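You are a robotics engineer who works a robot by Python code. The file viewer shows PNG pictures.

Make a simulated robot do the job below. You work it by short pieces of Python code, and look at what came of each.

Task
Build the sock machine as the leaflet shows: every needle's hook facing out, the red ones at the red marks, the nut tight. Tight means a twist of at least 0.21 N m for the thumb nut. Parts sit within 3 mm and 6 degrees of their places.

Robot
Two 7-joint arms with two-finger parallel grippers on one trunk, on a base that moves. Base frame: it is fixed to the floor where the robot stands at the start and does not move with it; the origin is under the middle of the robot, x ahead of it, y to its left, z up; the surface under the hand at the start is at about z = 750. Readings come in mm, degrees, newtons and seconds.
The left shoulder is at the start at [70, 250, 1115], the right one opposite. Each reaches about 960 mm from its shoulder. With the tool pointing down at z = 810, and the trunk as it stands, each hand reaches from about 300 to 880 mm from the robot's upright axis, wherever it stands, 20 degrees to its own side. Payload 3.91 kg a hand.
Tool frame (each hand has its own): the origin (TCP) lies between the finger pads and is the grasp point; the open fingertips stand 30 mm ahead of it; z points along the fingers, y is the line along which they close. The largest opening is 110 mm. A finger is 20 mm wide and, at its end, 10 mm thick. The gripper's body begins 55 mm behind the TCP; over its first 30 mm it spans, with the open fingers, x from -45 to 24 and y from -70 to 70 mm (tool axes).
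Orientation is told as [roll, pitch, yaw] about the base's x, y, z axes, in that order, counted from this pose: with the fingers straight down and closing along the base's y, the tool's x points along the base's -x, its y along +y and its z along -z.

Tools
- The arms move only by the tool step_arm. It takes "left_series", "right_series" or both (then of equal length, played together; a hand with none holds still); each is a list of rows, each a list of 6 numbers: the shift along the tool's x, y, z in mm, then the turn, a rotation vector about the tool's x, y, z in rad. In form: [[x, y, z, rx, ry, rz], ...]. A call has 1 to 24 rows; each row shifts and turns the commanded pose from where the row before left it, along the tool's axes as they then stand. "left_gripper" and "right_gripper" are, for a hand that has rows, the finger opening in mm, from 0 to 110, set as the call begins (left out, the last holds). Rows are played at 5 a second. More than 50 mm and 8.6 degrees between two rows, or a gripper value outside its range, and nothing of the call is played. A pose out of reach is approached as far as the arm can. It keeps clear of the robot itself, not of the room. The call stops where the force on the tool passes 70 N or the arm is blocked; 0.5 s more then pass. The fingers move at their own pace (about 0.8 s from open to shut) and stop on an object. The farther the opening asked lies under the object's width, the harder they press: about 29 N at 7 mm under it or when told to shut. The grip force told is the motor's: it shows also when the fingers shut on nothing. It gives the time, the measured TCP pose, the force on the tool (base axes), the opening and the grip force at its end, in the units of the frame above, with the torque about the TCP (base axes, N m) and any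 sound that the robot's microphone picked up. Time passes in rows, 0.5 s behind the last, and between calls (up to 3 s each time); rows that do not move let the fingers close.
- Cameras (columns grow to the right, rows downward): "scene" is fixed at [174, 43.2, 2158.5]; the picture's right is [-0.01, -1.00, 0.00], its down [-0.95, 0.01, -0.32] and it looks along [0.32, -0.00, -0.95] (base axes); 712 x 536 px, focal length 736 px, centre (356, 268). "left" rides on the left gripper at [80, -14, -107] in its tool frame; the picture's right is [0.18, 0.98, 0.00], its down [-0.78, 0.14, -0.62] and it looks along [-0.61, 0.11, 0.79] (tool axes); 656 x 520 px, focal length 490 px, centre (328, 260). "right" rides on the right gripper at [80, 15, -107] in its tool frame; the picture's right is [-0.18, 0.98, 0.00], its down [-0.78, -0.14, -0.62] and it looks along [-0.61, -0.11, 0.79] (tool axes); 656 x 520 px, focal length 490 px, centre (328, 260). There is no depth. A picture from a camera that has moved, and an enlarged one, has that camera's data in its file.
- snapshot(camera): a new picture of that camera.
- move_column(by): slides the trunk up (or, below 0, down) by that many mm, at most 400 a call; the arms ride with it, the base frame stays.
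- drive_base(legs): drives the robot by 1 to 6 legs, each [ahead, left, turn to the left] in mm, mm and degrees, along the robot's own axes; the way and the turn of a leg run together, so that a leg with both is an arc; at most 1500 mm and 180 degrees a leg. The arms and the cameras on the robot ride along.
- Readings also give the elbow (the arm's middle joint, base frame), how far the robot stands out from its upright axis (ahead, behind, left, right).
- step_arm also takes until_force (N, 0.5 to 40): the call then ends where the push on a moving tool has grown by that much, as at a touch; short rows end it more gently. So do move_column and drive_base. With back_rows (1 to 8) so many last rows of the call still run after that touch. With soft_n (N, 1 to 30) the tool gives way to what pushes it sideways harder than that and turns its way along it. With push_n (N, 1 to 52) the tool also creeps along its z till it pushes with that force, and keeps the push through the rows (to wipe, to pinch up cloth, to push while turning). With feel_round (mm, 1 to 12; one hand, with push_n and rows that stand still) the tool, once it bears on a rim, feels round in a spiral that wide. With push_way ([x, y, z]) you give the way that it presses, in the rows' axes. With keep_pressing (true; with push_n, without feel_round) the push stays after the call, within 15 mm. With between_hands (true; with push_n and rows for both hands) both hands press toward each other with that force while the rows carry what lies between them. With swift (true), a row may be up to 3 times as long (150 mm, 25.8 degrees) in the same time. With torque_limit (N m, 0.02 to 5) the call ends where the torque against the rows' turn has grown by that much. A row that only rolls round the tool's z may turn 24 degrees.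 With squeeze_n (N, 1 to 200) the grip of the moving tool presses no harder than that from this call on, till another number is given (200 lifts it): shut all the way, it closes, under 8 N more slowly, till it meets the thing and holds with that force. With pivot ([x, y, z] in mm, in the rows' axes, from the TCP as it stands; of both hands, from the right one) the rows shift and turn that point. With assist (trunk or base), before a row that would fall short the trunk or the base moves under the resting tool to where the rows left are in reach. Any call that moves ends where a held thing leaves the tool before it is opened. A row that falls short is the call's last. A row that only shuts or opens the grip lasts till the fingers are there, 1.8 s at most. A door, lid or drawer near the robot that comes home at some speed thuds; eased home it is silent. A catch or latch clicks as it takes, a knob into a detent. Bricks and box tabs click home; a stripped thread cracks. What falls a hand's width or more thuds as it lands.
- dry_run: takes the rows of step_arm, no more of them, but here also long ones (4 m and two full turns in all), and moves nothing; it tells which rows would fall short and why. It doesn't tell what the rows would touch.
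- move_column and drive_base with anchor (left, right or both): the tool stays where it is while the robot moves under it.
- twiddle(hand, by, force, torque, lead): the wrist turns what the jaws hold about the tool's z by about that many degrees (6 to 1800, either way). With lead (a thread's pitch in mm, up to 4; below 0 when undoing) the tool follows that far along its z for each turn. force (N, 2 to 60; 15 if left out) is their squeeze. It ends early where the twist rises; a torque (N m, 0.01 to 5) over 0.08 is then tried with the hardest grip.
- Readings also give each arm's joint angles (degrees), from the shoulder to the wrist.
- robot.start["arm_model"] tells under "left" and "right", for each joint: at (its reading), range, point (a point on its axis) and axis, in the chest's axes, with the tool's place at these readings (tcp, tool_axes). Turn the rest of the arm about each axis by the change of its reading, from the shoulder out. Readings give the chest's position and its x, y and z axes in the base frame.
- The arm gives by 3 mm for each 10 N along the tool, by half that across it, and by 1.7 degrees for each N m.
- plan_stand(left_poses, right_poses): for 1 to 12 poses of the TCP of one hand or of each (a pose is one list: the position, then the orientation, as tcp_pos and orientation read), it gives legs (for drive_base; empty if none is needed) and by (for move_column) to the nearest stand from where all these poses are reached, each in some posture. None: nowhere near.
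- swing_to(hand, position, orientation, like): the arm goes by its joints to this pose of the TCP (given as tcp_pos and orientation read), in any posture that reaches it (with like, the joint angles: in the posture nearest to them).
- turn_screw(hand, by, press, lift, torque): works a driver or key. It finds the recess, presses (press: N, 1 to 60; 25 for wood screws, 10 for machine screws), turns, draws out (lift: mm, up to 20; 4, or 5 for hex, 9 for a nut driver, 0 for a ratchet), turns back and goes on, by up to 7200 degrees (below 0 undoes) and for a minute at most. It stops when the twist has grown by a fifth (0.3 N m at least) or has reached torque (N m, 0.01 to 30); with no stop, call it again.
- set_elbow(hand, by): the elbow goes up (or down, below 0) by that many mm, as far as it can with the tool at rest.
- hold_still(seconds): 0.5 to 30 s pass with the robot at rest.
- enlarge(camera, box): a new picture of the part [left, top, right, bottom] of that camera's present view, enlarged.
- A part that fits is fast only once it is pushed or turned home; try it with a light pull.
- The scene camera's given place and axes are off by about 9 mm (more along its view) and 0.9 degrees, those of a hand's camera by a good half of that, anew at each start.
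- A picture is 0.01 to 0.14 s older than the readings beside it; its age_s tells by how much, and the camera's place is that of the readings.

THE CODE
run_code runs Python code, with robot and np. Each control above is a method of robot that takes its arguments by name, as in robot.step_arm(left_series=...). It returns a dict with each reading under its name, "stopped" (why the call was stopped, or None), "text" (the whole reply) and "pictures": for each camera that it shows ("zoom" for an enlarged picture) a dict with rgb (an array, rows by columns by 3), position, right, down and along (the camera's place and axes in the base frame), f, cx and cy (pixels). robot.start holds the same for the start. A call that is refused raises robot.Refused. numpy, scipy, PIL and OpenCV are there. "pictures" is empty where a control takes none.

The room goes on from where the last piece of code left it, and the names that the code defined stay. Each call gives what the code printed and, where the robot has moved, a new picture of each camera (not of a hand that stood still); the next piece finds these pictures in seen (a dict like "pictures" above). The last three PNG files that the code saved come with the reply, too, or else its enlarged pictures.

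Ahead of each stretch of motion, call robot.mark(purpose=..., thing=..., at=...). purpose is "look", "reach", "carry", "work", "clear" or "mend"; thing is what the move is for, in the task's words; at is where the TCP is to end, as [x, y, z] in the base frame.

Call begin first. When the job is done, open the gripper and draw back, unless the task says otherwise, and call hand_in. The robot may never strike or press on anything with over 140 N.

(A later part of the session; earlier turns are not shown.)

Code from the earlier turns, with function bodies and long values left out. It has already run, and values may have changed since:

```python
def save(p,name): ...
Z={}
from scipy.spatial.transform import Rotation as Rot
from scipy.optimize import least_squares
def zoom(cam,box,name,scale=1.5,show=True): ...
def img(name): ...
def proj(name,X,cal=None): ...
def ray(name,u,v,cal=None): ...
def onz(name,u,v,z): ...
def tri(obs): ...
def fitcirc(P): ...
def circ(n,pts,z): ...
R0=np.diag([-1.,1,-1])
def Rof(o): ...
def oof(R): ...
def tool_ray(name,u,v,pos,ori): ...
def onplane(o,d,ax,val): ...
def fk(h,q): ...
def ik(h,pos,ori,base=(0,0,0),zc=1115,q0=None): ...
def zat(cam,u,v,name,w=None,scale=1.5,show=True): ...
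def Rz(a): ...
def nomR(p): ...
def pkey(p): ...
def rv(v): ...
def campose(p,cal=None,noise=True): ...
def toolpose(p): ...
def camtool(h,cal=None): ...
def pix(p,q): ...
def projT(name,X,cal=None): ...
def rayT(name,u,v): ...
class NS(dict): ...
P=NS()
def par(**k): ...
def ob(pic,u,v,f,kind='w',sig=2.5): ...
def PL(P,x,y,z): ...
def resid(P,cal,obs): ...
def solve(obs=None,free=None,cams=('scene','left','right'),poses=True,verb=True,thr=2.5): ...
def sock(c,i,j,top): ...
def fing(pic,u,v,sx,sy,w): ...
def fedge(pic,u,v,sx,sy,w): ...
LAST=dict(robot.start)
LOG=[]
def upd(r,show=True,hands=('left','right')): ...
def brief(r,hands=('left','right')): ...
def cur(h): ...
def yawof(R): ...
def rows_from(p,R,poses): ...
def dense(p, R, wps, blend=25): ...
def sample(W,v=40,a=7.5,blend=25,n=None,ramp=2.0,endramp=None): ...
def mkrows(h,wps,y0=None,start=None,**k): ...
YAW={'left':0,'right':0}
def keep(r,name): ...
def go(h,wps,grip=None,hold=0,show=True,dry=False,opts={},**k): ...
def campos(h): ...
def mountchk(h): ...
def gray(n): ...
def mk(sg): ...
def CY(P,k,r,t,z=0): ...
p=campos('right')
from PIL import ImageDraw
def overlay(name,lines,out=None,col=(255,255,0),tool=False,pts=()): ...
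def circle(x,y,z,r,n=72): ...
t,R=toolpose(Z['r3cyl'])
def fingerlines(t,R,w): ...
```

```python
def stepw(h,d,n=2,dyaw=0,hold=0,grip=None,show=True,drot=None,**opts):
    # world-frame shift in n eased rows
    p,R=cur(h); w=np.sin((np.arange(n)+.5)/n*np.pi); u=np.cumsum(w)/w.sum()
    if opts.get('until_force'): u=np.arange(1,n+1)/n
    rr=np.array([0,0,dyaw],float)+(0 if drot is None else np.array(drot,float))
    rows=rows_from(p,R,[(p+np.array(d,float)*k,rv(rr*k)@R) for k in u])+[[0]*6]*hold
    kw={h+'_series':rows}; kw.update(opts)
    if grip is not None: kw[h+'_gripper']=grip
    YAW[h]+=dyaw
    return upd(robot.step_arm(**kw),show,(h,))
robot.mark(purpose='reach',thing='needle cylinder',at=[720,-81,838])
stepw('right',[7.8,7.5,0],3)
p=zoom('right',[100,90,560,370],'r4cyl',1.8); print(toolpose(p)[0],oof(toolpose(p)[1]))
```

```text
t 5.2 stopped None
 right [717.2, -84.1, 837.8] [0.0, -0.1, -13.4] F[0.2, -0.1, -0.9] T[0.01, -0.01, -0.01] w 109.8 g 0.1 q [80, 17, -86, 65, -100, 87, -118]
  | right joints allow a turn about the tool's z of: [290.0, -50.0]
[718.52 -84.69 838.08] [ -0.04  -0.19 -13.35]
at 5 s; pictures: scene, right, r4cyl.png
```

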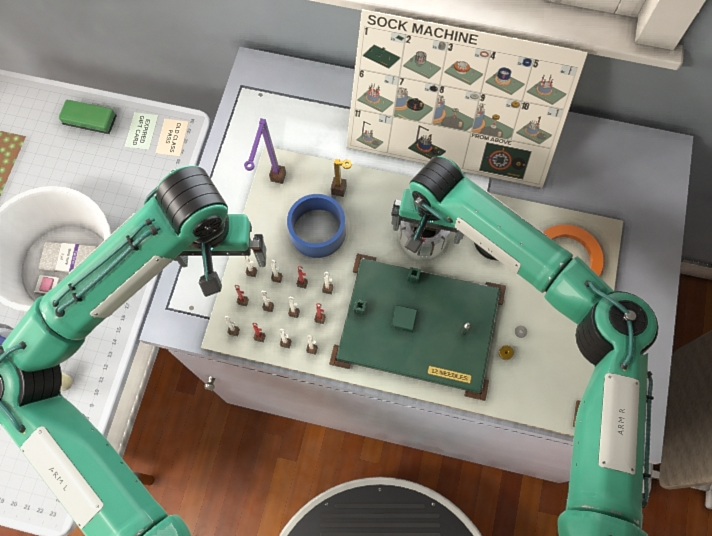

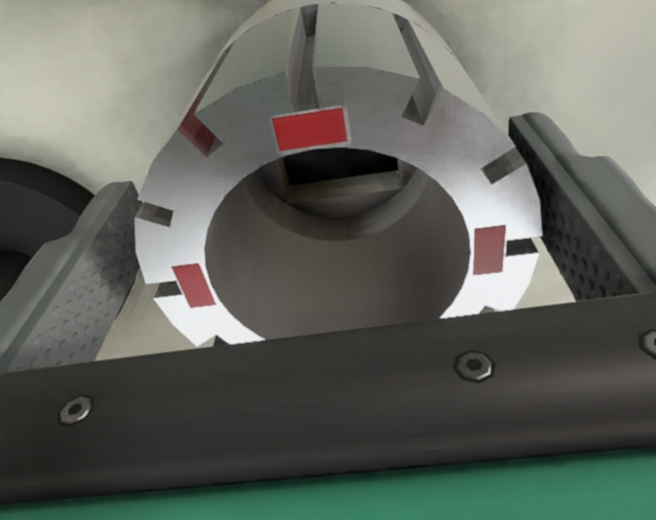

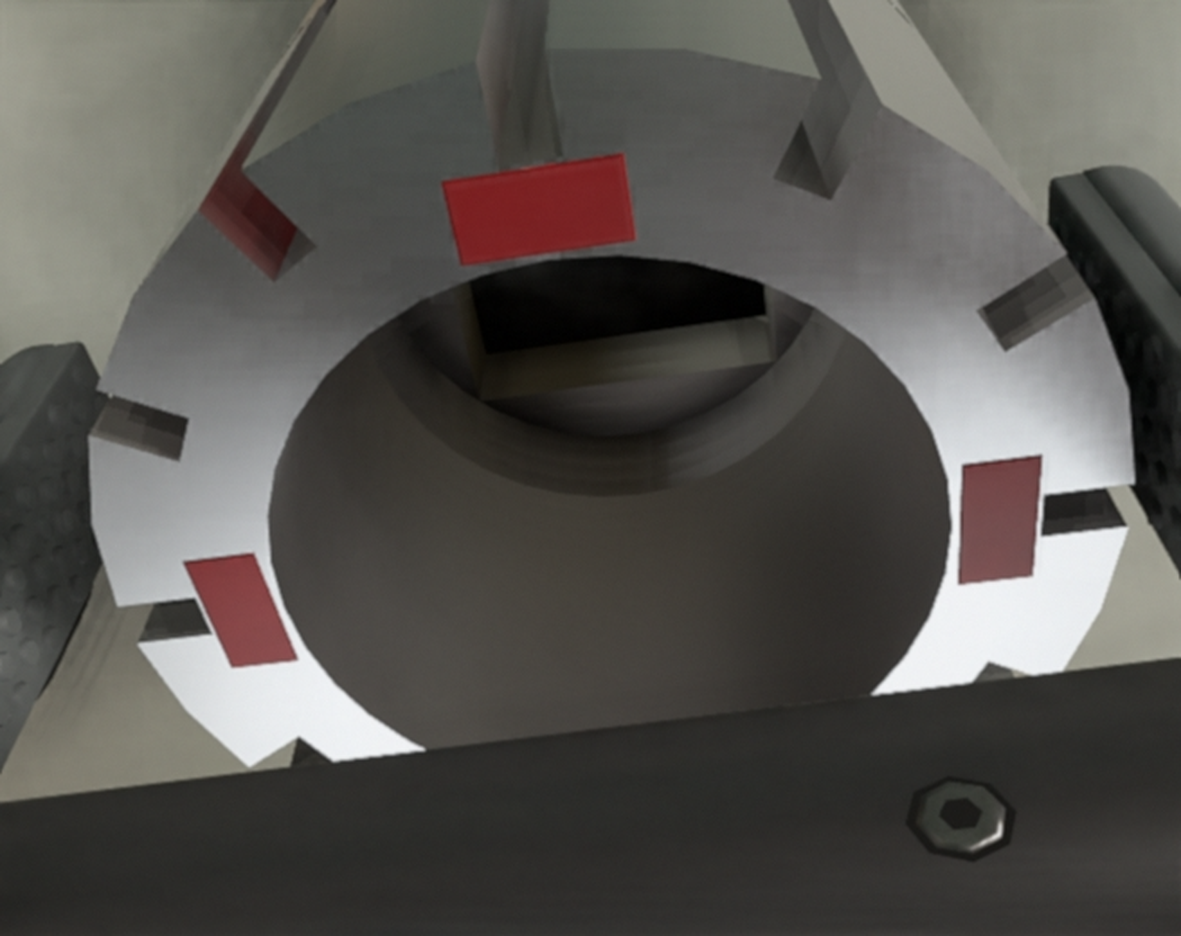

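```python
lib3=r'''
from scipy.ndimage import map_coordinates, gaussian_filter
def prep(name,sig=1.0):
    p=Z[name]
    if p.get('sm_sig')!=sig: p['sm']=gaussian_filter(np.asarray(p['rgb'],np.float32),(sig,sig,0)); p['sm_sig']=sig
    return p['sm']
def findedge(name,q,nrm,search,minc=4,tang=2.0):
    # q in scaled picture px; returns offset along nrm (scaled px) and contrast
    p=Z[name]; I=prep(name); s=p['s']; q=q/s-0.5; ts=np.arange(-search/s-1,search/s+1.01,.5); tg=np.array([-nrm[1],nrm[0]])
    xy=q[None,None]+ts[:,None,None]*nrm+np.array([-tang,0,tang])[None,:,None]*tg
    if xy[...,0].min()<1 or xy[...,1].min()<1 or xy[...,0].max()>I.shape[1]-2 or xy[...,1].max()>I.shape[0]-2: return None
    v=np.stack([map_coordinates(I[...,c],[xy[...,1],xy[...,0]],order=1).mean(1) for c in range(3)],1)
    g=np.linalg.norm(v[2:]-v[:-2],axis=1)/1.73; t=ts[1:-1]
    gw=g*np.exp(-.5*(t/(search/s*.9))**2); i=int(np.argmax(gw))
    while 0<i<len(g)-1 and max(g[i-1],g[i+1])>g[i]: i+=1 if g[i+1]>g[i-1] else -1
    if i in(0,len(g)-1) or g[i]<minc: return None
    d=(g[i-1]-g[i+1])/(2*(g[i-1]-2*g[i]+g[i+1])-1e-9)
    return (t[i]+.5*d)*s,g[i]
def bodymask(name,X):
    # True where a tool-frame point is not hidden by the gripper's body
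    o,_=camtool(Z[name]['cam']); t=(-55-o[2])/(X[2]-o[2]); return (o+t*(X-o))[0]>26
def seg_pts(name,segs,pj,search,step=1.5,minc=4,vis=None,margin=.6):
    out=[]
    for i,(a,b) in enumerate(segs):
        a=np.array(a,float);b=np.array(b,float); Ls=np.linalg.norm(b-a); n=max(1,int((Ls-2*margin)/step)+1)
        A,B=pj(a),pj(b); e=(B-A)/(np.linalg.norm(B-A)+1e-9); nr=np.array([-e[1],e[0]])
        for t in (np.linspace(margin,Ls-margin,n+2)[1:-1]/Ls):
            X=a+t*(b-a)
            if vis and not vis(X): continue
            q=pj(X); r=findedge(name,q,nr,search,minc)
            if r: out.append((i,q+r[0]*nr))
    return out
def lineres(segs,pts,pj):
    S=pj(np.array(segs,float)); i=np.array([k for k,_ in pts]); q=np.array([x for _,x in pts]); A,B=S[i,0],S[i,1]; e=(B-A)/np.linalg.norm(B-A,axis=1)[:,None]
    return e[:,0]*(q[:,1]-A[:,1])-e[:,1]*(q[:,0]-A[:,0])
def track(name,segs,t,R,sig=(3,3,3,2,2,2),searches=(25,10,5),minc=4,vis=None,draw=True,step=1.5,verb=True,margin=.6):
    # object pose (t,R) in the tool frame; corrections along and about the tool's axes
    t=np.array(t,float); x=np.zeros(6); sig=np.array(sig,float)
    def T(x): return t+x[:3],rv(x[3:])@R
    def PJ(x):
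        a,B=T(x); return lambda X:projT(name,np.asarray(X)@B.T+a)
    for s in searches:
        a,B=T(x)
        pts=seg_pts(name,segs,PJ(x),s,step,minc,lambda X:bodymask(name,B@X+a) and (vis is None or vis(X,B@X+a)),margin)
        c=max(s/6,.8)
        def f(x):
            r=lineres(segs,pts,PJ(x))/c; return np.r_[np.sign(r)*np.sqrt(np.log1p(r*r)),x/sig]
        x=least_squares(f,x).x
    r=lineres(segs,pts,PJ(x))
    if verb: print(name,'edge pts',len(pts),'inl',int((abs(r)<2).sum()),'med',np.median(abs(r)).round(2),'dx',x)
    if draw:
        im=img(name); d=ImageDraw.Draw(im)
        for s_ in segs: d.line([tuple(q) for q in PJ(x)(np.array(s_,float))-.5],fill=(255,255,0))
        for (_,q),e in zip(pts,r): d.point(tuple(q-.5),fill=(0,255,0) if abs(e)<2 else (255,0,255))
        im.save(name+'.png')
    return T(x)
def poly(pts,close=True):
    pts=[np.array(p,float) for p in pts]; return [(pts[i],pts[(i+1)%len(pts)]) for i in range(len(pts) if close else len(pts)-1)]
def ring_segs(r,z,n=72,a0=0,a1=360,c=(0,0)):
    a=np.radians(np.linspace(a0,a1,n+1)); return poly(np.c_[c[0]+r*np.cos(a),c[1]+r*np.sin(a),np.full(n+1,z)],False)
CG=dict(sw=2.42,sr=40.2,sro=47.95,m0=32.7,m1=39.7,mw=7.0,ci=31.85)
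def cylsegs(ks=range(12),marks=True,bore=True):
    g=NS(CG); S=[]
    for k in ks: S+=poly([Rz(30*k)@v for v in [(g.sro,g.sw,0),(g.sr,g.sw,0),(g.sr,-g.sw,0),(g.sro,-g.sw,0)]],False)
    if marks:
        for k in range(4): S+=poly([Rz(90*k)@v for v in [(g.m0,g.mw,.1),(g.m1,g.mw,.1),(g.m1,-g.mw,.1),(g.m0,-g.mw,.1)]])
    if bore: S+=ring_segs(g.ci,0,48)
    return S
def w2t(name,t,R,noise=False):
    a,B=toolpose(Z[name]); return B.T@(np.array(t,float)-a),B.T@R
def t2w(name,t,R):
    a,B=toolpose(Z[name]); return a+B@t,B@R
def eul(R): return Rot.from_matrix(R).as_euler('xyz',degrees=True)
'''
open('lib3.py','w').write(lib3); exec(lib3)
for n,c in [('r2cyl',(P.cx,P.cy)),('r3cyl',(720.4,-81.3)),('r4cyl',(720.4,-81.3))]:
    t,R=track(n,cylsegs(),*w2t(n,[*c,P.zb+P.ch],Rz(P.ca)),sig=(3,3,3,.5,.5,2),searches=(30,15,6,4),draw=n=='r4cyl')
    a,B=t2w(n,t,R); print(' tool',t,eul(R@R0),'world',a,eul(B))
```

```text
r2cyl edge pts 356 inl 353 med 0.27 dx [-0.01 -0.43 -0.27  0.04  0.05  0.04]
 tool [-94.95  24.62 129.07] [0.14 0.09 6.67] world [711.4  -92.89 847.13] [ -0.05   0.04 -13.53]
r3cyl edge pts 217 inl 216 med 0.56 dx [-0.38 -0.09  0.35 -0.04  0.05 -0.2 ]
 tool [-7.3   7.12 -7.41] [0.35 0.15 0.13] world [720.75 -81.48 846.51] [  0.04   0.05 -13.28]
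r4cyl edge pts 217 inl 212 med 0.52 dx [-2.64  1.09 -0.56 -0.03 -0.14  1.2 ]
 tool [-3.72  4.81 -9.33] [-0.07  0.05  1.34] world [723.22 -80.85 847.42] [  0.04  -0.14 -14.69]
at 5 s; pictures: r4cyl.png
```

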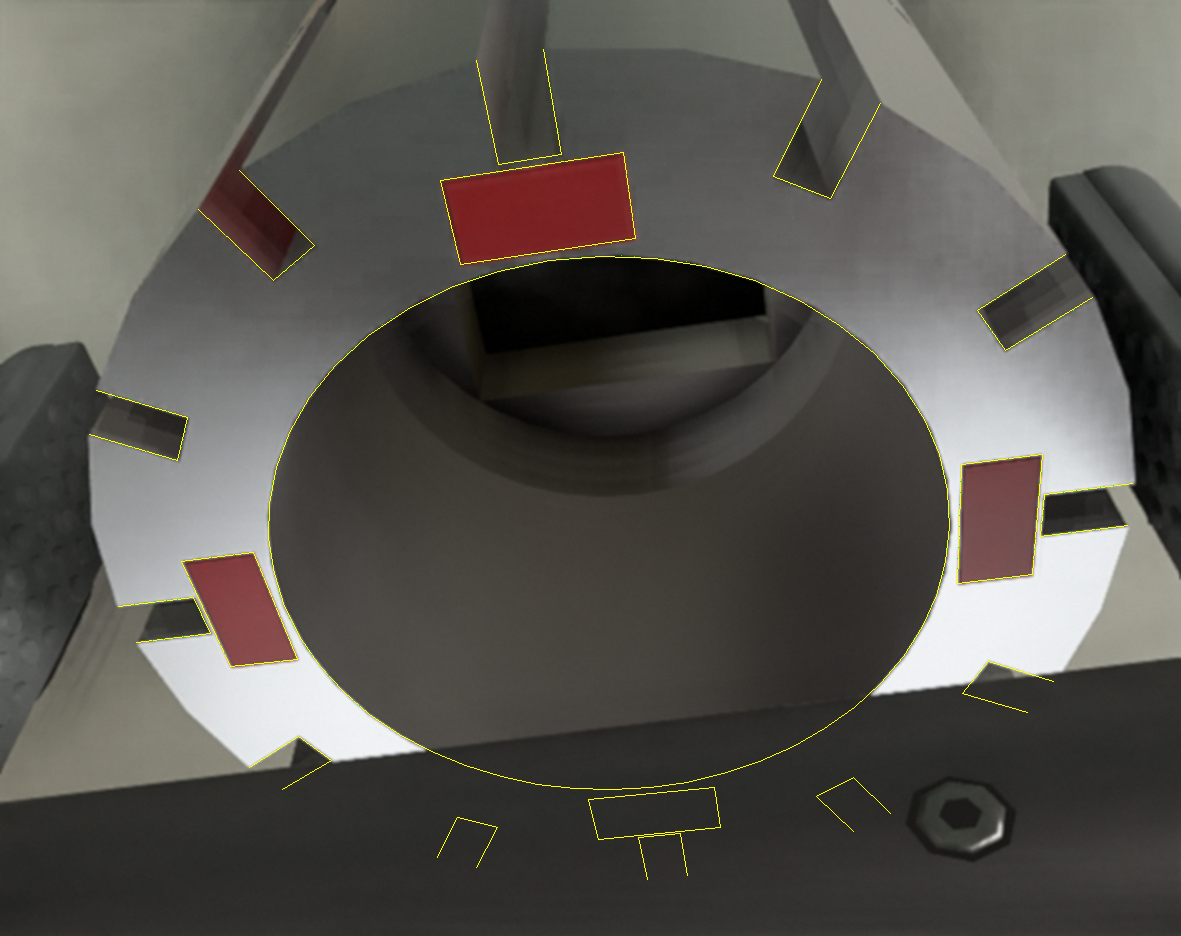

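```python
def tw(h,v): return cur(h)[1]@np.array(v,float)
stepw('right',tw('right',[-2.5,3.5,0]),1,dyaw=-1.0,hold=2,grip=0)
assert 90<LAST['right_gripper_width']<99
robot.mark(purpose='carry',thing='needle cylinder',at=[550.5,-38.8,856])
p0=cur('right')[0]
go('right',[([p0[0],p0[1],912],-14),([P.px,P.py,912],P.pa),([P.px,P.py,880],P.pa)],blend=[25,22],v=26,ramp=2.5,endramp=4)
p=zoom('right',[100,90,560,370],'r5cyl',1.8,show=False); print(toolpose(p)[0],oof(toolpose(p)[1]))
t,R=track('r5cyl',cylsegs(),[-2,0,-9.3],R0@Rz(0),sig=(3,3,3,1,1,2),searches=(40,20,8,4))
a,B=t2w('r5cyl',t,R); print(' tool',t,eul(R@R0),'world',a,eul(B))
```

```text
t 6.1 stopped None
 right [721.2, -80.1, 838.5] [-0.3, 0.1, -14.6] F[-7.2, 0.3, 0.9] T[0.06, 0.01, -0.01] w 95.6 g 28.9 q [80, 16, -86, 64, -99, 87, -118]
  | left_mean force: [0.16, 0.05, -0.05]
  | right_mean force: [-5.44, 0.32, 0.72]
  | right joints allow a turn about the tool's z of: [290.0, -50.0]
t 9.5 stopped None
 right [552.1, -38.5, 878.9] [0.2, -0.3, -13.6] F[-0.2, -0.6, -8.9] T[-0.01, 0.0, -0.01] w 95.6 g 29.7 q [81, 24, -85, 101, -99, 92, -90]
  | right joints allow a turn about the tool's z of: [270.0, -80.0]
[551.78 -38.47 879.26] [  0.2   -0.36 -13.61]
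r5cyl edge pts 223 inl 213 med 0.69 dx [-0.57 -0.05  0.04 -0.15 -0.03  1.01]
 tool [-2.57 -0.05 -9.26] [-0.15 -0.03  1.01] world [554.2  -39.13 888.54] [  0.36  -0.39 -14.62]
at 10 s; pictures: scene, right, r5cyl.png
```

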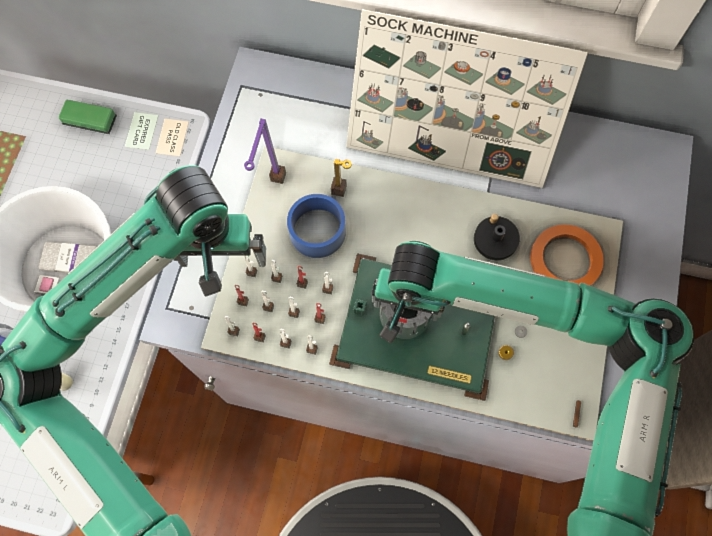

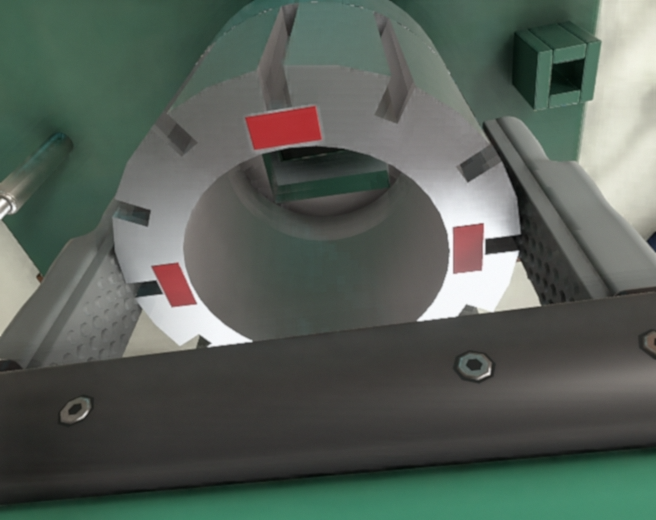

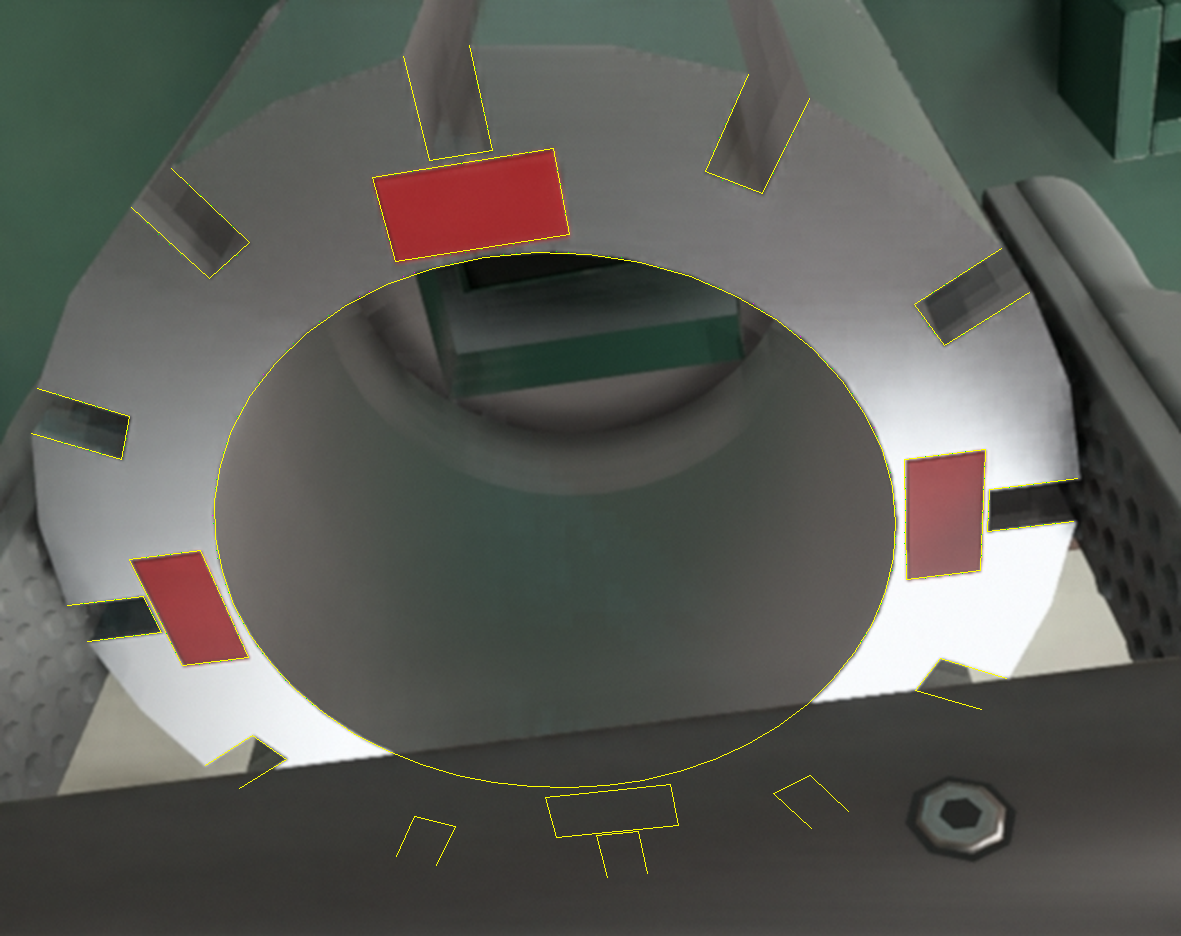

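```python
zat('right',556,66,'r5B',130); zat('right',50,180,'r5post',130); zat('right',325,180,'r5in',170)
```

```text
at 10 s; pictures: r5B.png, r5post.png, r5in.png
```

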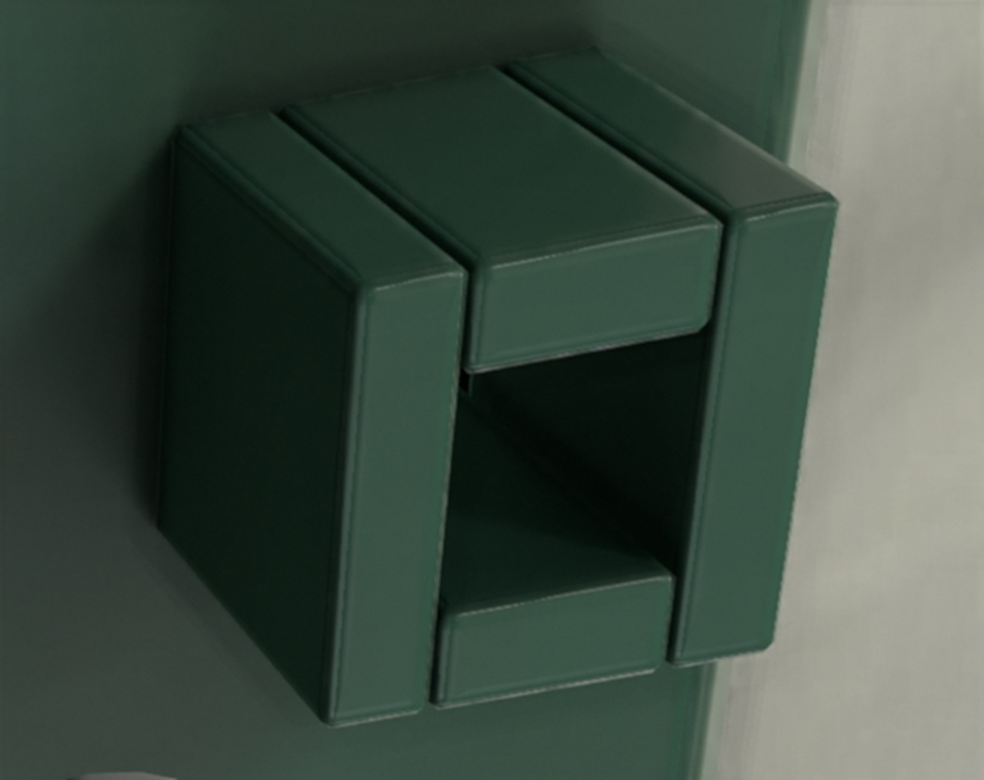

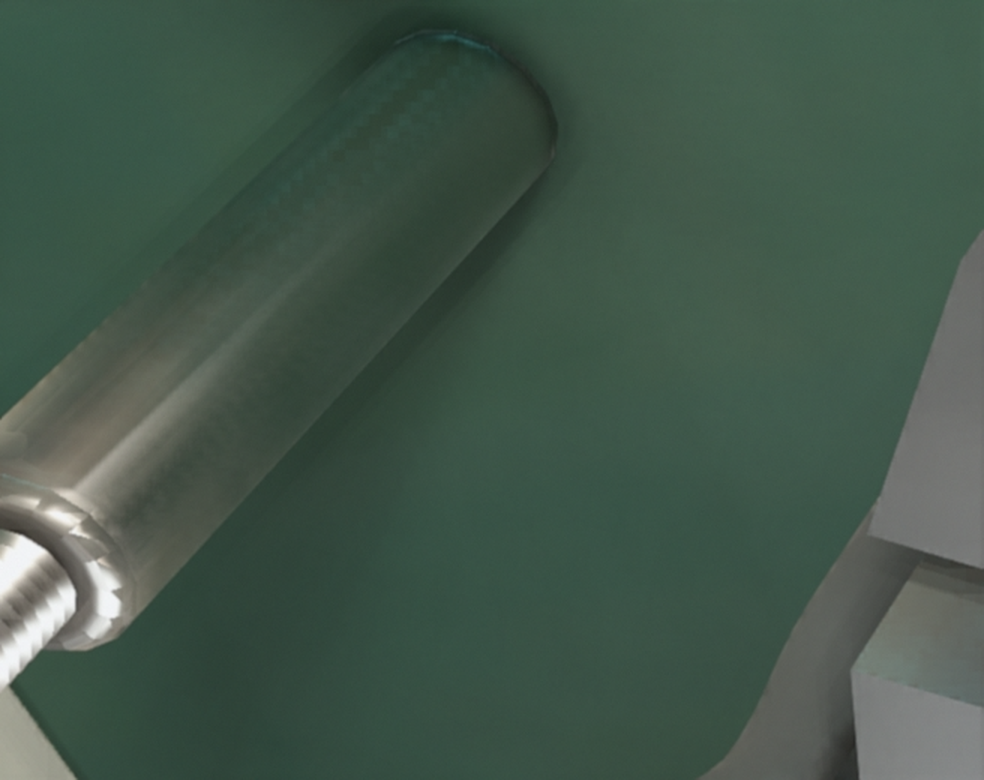

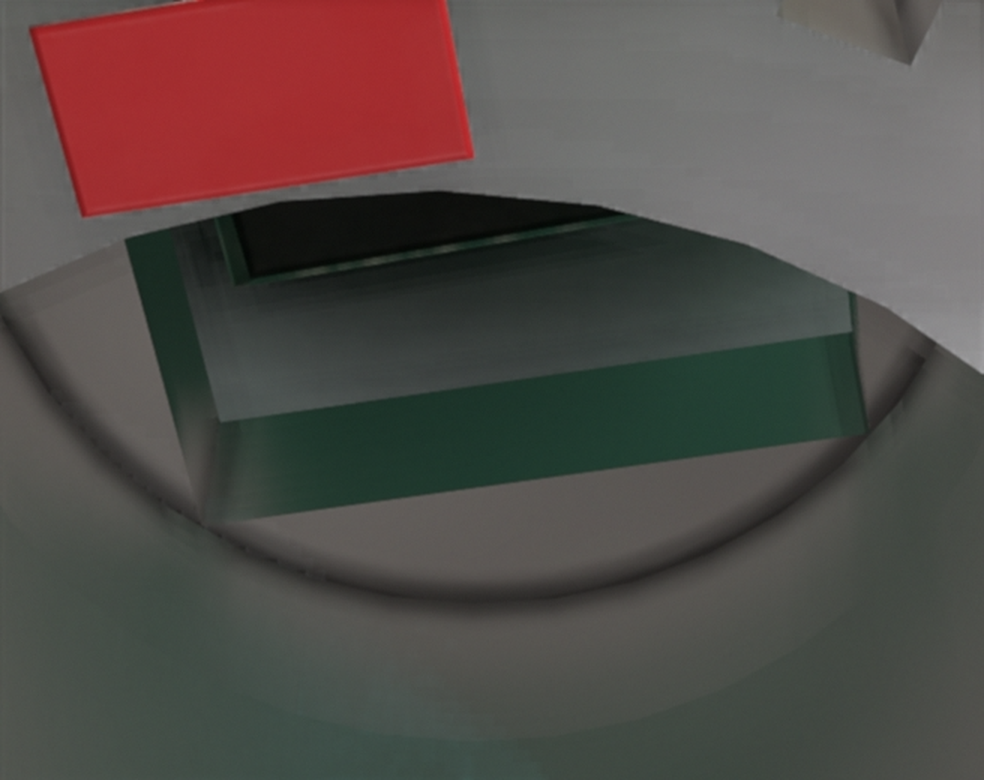

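```python
for i,j,t_,u,v in [(-1,-1,1,359,289),(-1,1,1,839,197),(1,1,1,773,651),(1,-1,1,325,728),(-1,-1,0,174,128),(-1,1,0,597,46),(1,-1,0,156,524)]: ob('r5B',u,v,sock('B',i,j,t_),sig=4)
for u,v in [(440,30),(400,41),(500,50),(545,92),(559,135)]: ob('r5post',u,v,lambda P:(*PL(P,0,-P.pp,0),5),'c',4)
ob('r5in',234,286,lambda P:PL(P,P.bw,-P.bw,P.bc),sig=3); ob('r5in',640,217,lambda P:[PL(P,P.bw,-P.bw,P.bc),PL(P,P.bw,P.bw,P.bc)],'l',3)
par(psh=(50,5))
for u,v in [(75,600),(15,531),(55,560)]: ob('r5post',u,v,lambda P:(*PL(P,0,-P.pp,P.psh),3),'c',5)
# the held cylinder is centred between the pads, and the pads read 95.6
solve(verb=2)
def truetool(name):
    p=Z[name]; o,Rc=campose(p); ct,cR=camtool(p['cam']); R=Rc@cR.T; return o-R@ct,R
t,R=track('r5cyl',cylsegs(),[-2.5,0,-9.3],R0@Rz(-1),sig=(3,3,3,1,1,2),searches=(20,8,4),draw=False)
a,B=truetool('r5cyl'); print(a,oof(B))
bot=a+B@(t+R@[0,0,-P.ch]); print('bottom',bot,eul(B@R),'boss',P.px,P.py,P.pz,P.pa)
for u,v in [(220,421),(853,331)]:
    X=onplane(*rayT('r5in',u,v),2,t[2]+P.ch); print(R.T@(X-t))
```

```text
rms 0.47 n 171
scene [ 3.27 -1.75  7.04  0.38 -0.71 -0.23] +- [4.62 4.44 4.59 0.18 0.19 0.14]
left [ 1.43  2.73  6.08 -0.02 -0.38  0.06] +- [0.63 0.72 1.29 0.24 0.23 0.1 ]
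right [ 3.9   3.41  9.91 -0.31 -0.34 -0.02] +- [0.36 0.45 1.27 0.1  0.12 0.1 ]
left482.5_240.2_1212.3 [-0. -0.  0.  0.  0.  0.] +- [0.6 0.6 0.6 0.1 0.1 0.1]
right403.7_-112.5_1114.4 [ 0.15 -0.08  0.44 -0.   -0.02 -0.04] +- [0.47 0.45 0.46 0.08 0.08 0.07]
right476.5_-5.7_985.8 [-0.44 -0.42 -0.37 -0.03  0.04 -0.03] +- [0.41 0.44 0.49 0.09 0.09 0.07]
right536.0_-82.3_1083.0 [ 0.26  0.51 -0.06  0.04 -0.03  0.02] +- [0.46 0.42 0.47 0.08 0.08 0.08]
px 550.91(0.76); py -38.54(0.48); pz 779.62(1.61); pa -13.38(0.14); sa 87.23(0.33); so 10.22(0.05); sh 27.77(0.18); bt 19.78(0.12); bw 21.97(0.10); bh 12.61(0.36); bc 9.83(0.26); pp 116.26(0.46); ph 65.01(0.63); fd 0.84(0.45); fe 29.96(0.49); fw 9.83(0.10); zb 762.34(2.31); nx 487.63(0.96); ny -232.97(1.07); nh 8.65(1.81); wx 530.15(0.99); wy -264.93(1.08); cx 711.75(1.16); cy -92.31(0.58); ca -13.52(0.16); ch 84.66(1.58); cr 47.76(0.56); ci 31.79(0.19); cm 36.18(0.18); sw 2.42(0.04); sr 40.24(0.20); sro 48.03(0.23); sd 54.09(0.50); psh 50.95(0.34)
r5cyl edge pts 223 inl 213 med 0.69 dx [-0.17 -0.05  0.2  -0.14 -0.03  0.05]
[551.34 -38.89 878.9 ] [  0.16  -0.33 -13.63]
bottom [554.5  -39.27 803.36] [  0.31  -0.36 -14.68] boss 550.906900206282 -38.53502272865701 779.6161399809571 -13.37503037143957
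[ 22.09 -22.33 -84.62]
[ 22.2   22.68 -84.73]
at 10 s; pictures: none, as the robot has not moved
```

```python
def rel(h,start,poses,grip=None,hold=0,show=True,**opts):
    rows=rows_from(*start,poses)+[[0]*6]*hold
    kw={h+'_series':rows}; kw.update(opts)
    if grip is not None: kw[h+'_gripper']=grip
    r=upd(robot.step_arm(**kw),show,(h,)); y=LAST[h+'_orientation'][2]; YAW[h]=y+360*round((YAW[h]-y)/360); return r
def toolfor(objp,objR,t,R):
    B=objR@R.T; return np.array(objp,float)-B@t,B
def lerp(A,Bp,k):
    return A[0]+k*(Bp[0]-A[0]),Rot.from_rotvec(k*Rot.from_matrix(Bp[1]@A[1].T).as_rotvec()).as_matrix()@A[1]
up=lambda T,dz:(T[0]+[0,0,dz],T[1])
G=toolfor([P.px,P.py,P.pz+P.ch],Rz(P.pa),t,R); print(G[0],oof(G[1]))
S=(a,B)
poses=[lerp(S,up(G,21),.6),up(G,21)]+[up(G,z) for z in (18,15,12,9,5,2,0,-2,-4)]
rel('right',S,poses,until_force=10)
p=zoom('right',[100,90,560,370],'r6cyl',1.8,show=False); print(toolpose(p)[0],oof(toolpose(p)[1]))
t6,R6=track('r6cyl',cylsegs(),t,R,sig=(3,3,3,1,1,2),searches=(20,8,4),draw=False)
a6,B6=t2w('r6cyl',t6,R6); print(' tool',t6,eul(R6@R0),'world',a6,eul(B6))
zat('right',325,180,'r6in',170)
```

```text
[548.3  -37.93 855.18] [ -0.14   0.03 -12.33]
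t 12.6 stopped stopped in row 11 (right hand): the force on the tool changed by as much as was asked; the commanded pose now lies on the row's line, as far along as the tool got
 right [547.4, -38.9, 855.5] [-0.1, 0.1, -12.1] F[0.2, 1.7, -5.7] T[-0.05, 0.0, 0.01] w 95.6 g 28.8 q [79, 24, -87, 101, -100, 91, -92]
  | right joints allow a turn about the tool's z of: [270.0, -80.0]
  | stopped in row 11 (right hand): the force on the tool changed by as much as was asked; the commanded pose now lies on the row's line, as far along as the tool got
[547.52 -37.66 856.99] [ -0.03   0.01 -11.97]
r6cyl edge pts 221 inl 210 med 0.65 dx [ 0.01  0.02  0.02  0.06 -0.13 -0.03]
 tool [-2.65 -0.03 -9.09] [-0.09 -0.17  1.01] world [550.12 -38.24 866.08] [  0.06  -0.16 -12.98]
at 13 s; pictures: scene, right, r6in.png
```

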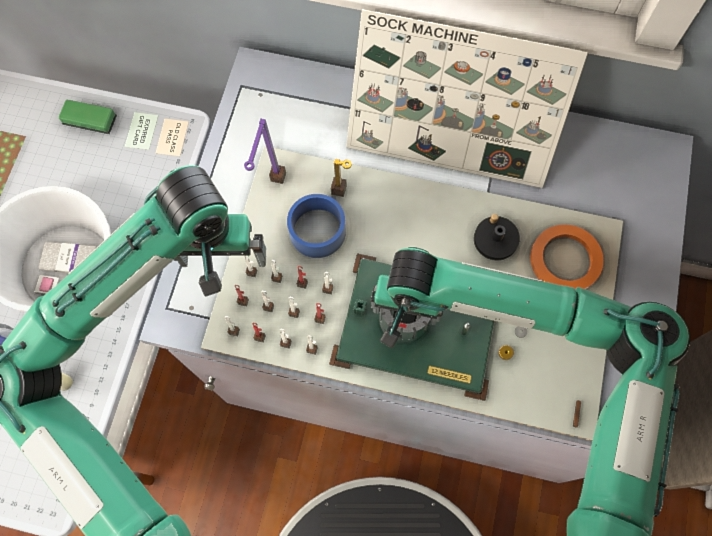

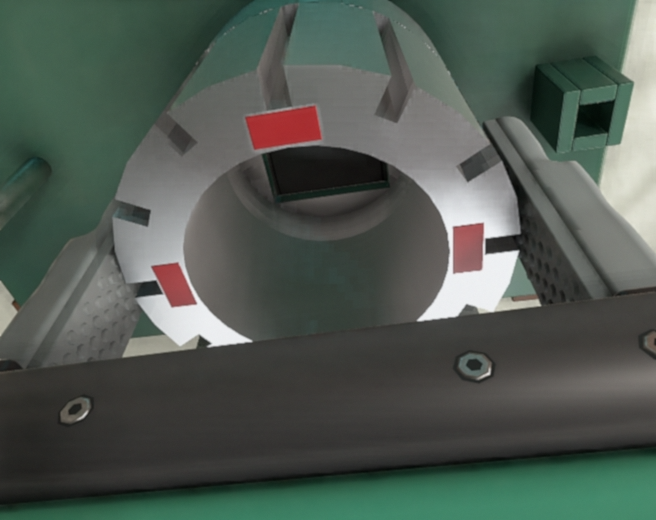

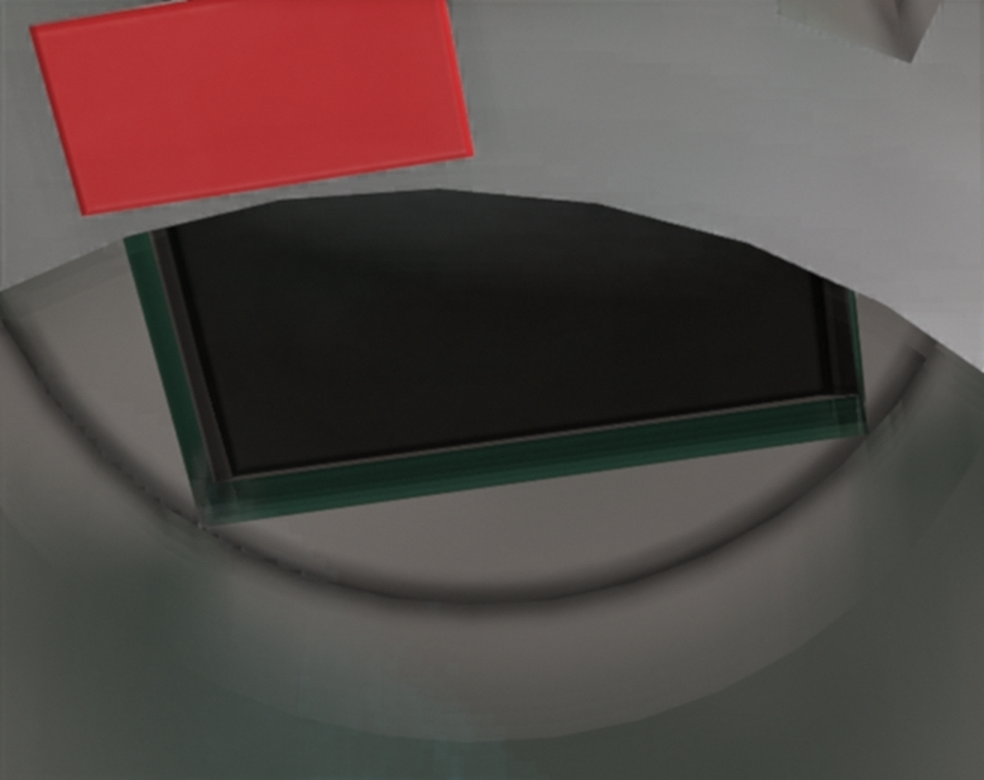

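```python
robot.mark(purpose='clear',thing='needle cylinder',at=[550,-60,945])
p0=cur('right')[0]
rows=[[0]*6]+mkrows('right',[([p0[0],p0[1],905],YAW['right']),([550,-60,945],-50)],blend=18,v=22,a=8,ramp=2,endramp=1.5)
upd(robot.step_arm(right_series=rows,right_gripper=110),hands=('right',)); YAW['right']=-50
zat('scene',566,258,'sring',100,1.6); zat('scene',497,236,'swheel',70,1.5)
```

```text
t 15.0 stopped None
 right [550.9, -60.2, 945.3] [0.0, 0.1, -49.7] F[-0.3, -0.1, -0.5] T[-0.02, 0.02, -0.02] w 109.7 g 0.0 q [85, 27, -81, 103, -93, 98, -55]
  | right joints allow a turn about the tool's z of: [230.0, -110.0]
at 15 s; pictures: scene, right, sring.png, swheel.png
```

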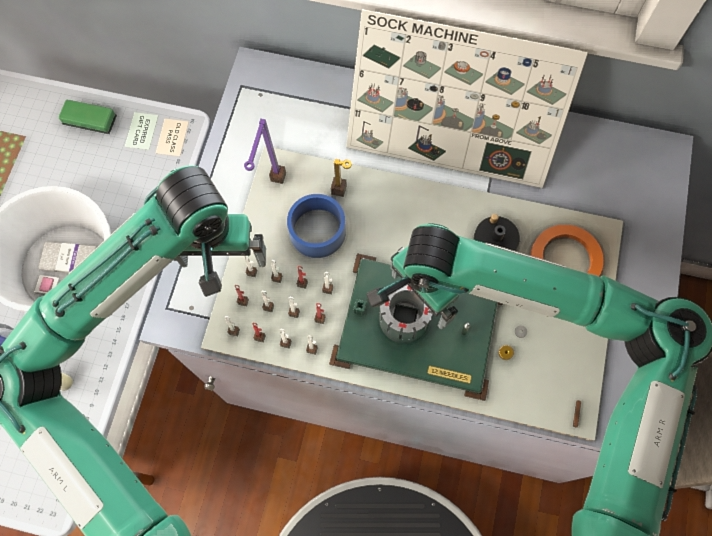

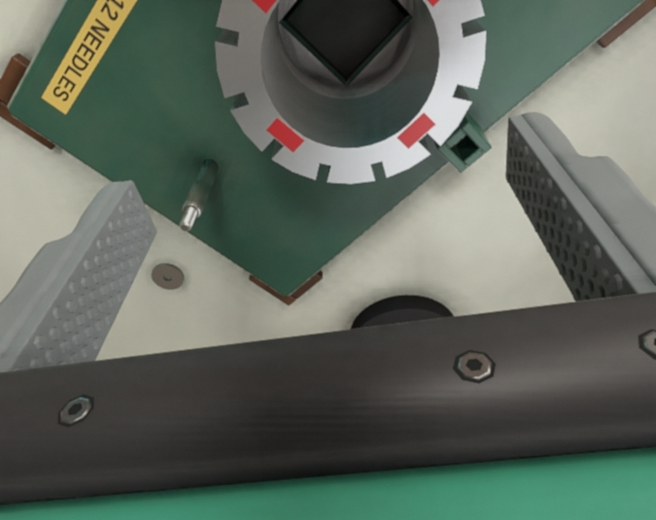

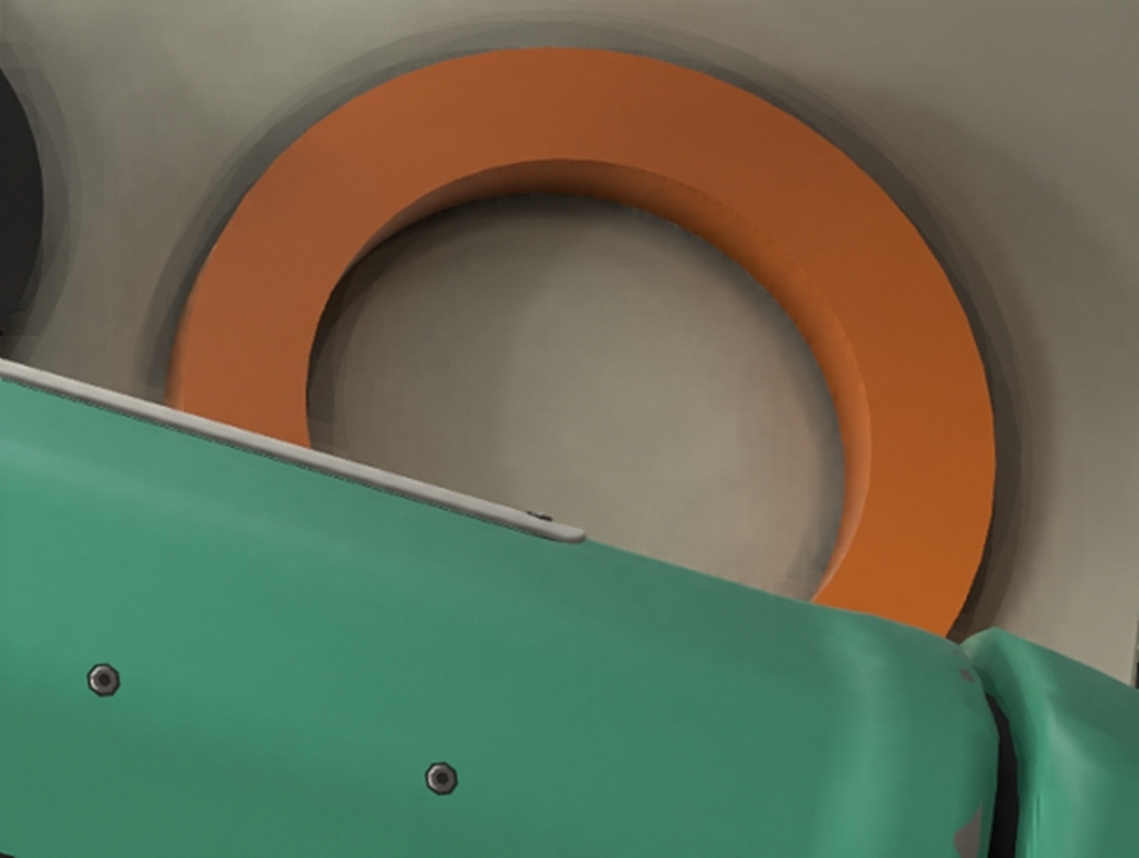

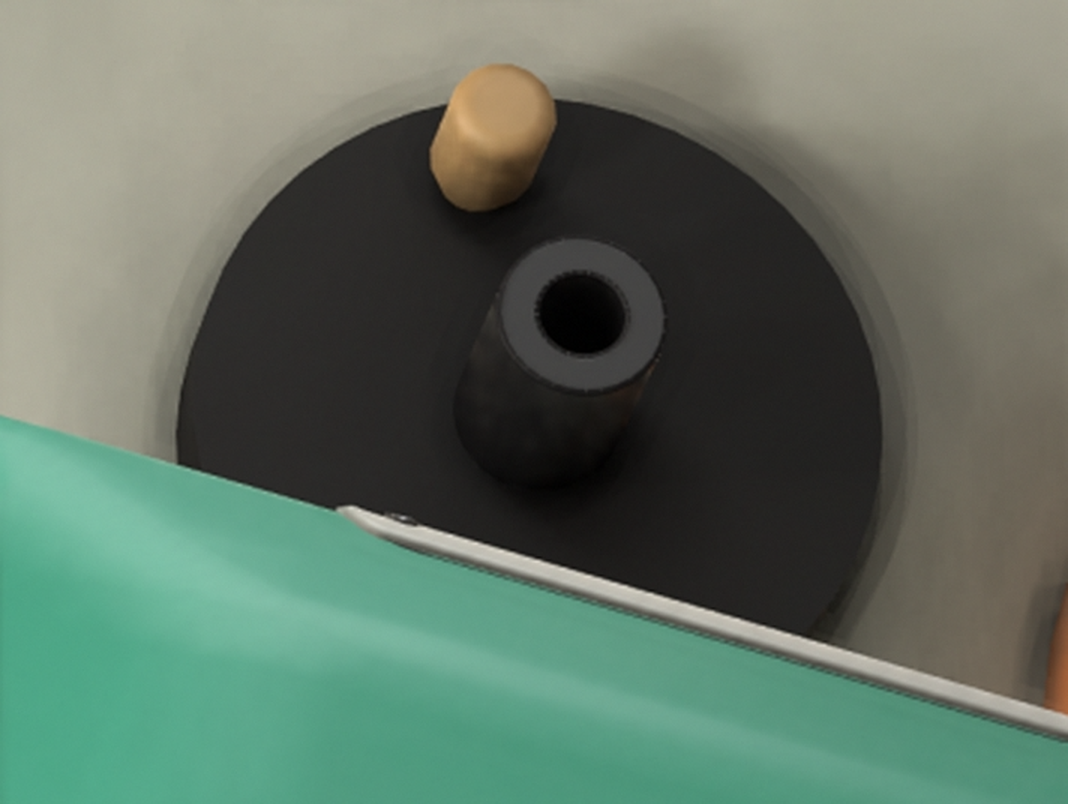

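```python
zoom('right',[200,0,510,200],'r7cyl',1.5,show=False); zat('right',465,145,'r7A',110); zat('right',185,225,'r7post',170)
zat('scene',404,312,'s7cyl',80,1.5)
par(ex=(551,5),ey=(-38.5,5),ea=(-13.3,2))
def CE(P,v): return np.array([P.ex,P.ey,P.pz+P.ch])+Rz(P.ea)@np.array(v,float)
def synth(name,t,R,pts,fw,sig=1.2):
    for v in pts:
        q=projT(name,t+R@np.array(v,float)); ob(name,q[0],q[1],lambda P,v=v:fw(P,v),sig=sig)
t7,R7=track('r7cyl',cylsegs(),*w2t('r7cyl',[551,-38.5,865],Rz(-13.2)),sig=(3,3,3,.5,.5,2),searches=(25,10,5,3),draw=False)
print(t2w('r7cyl',t7,R7)[0],eul(t2w('r7cyl',t7,R7)[1]))
```

```text
r7cyl edge pts 230 inl 227 med 0.38 dx [-1.01  0.49 -0.54  0.11  0.13 -0.21]
[552.03 -38.96 865.54] [ -0.     0.17 -12.99]
at 15 s; pictures: r7A.png, r7post.png, s7cyl.png
```

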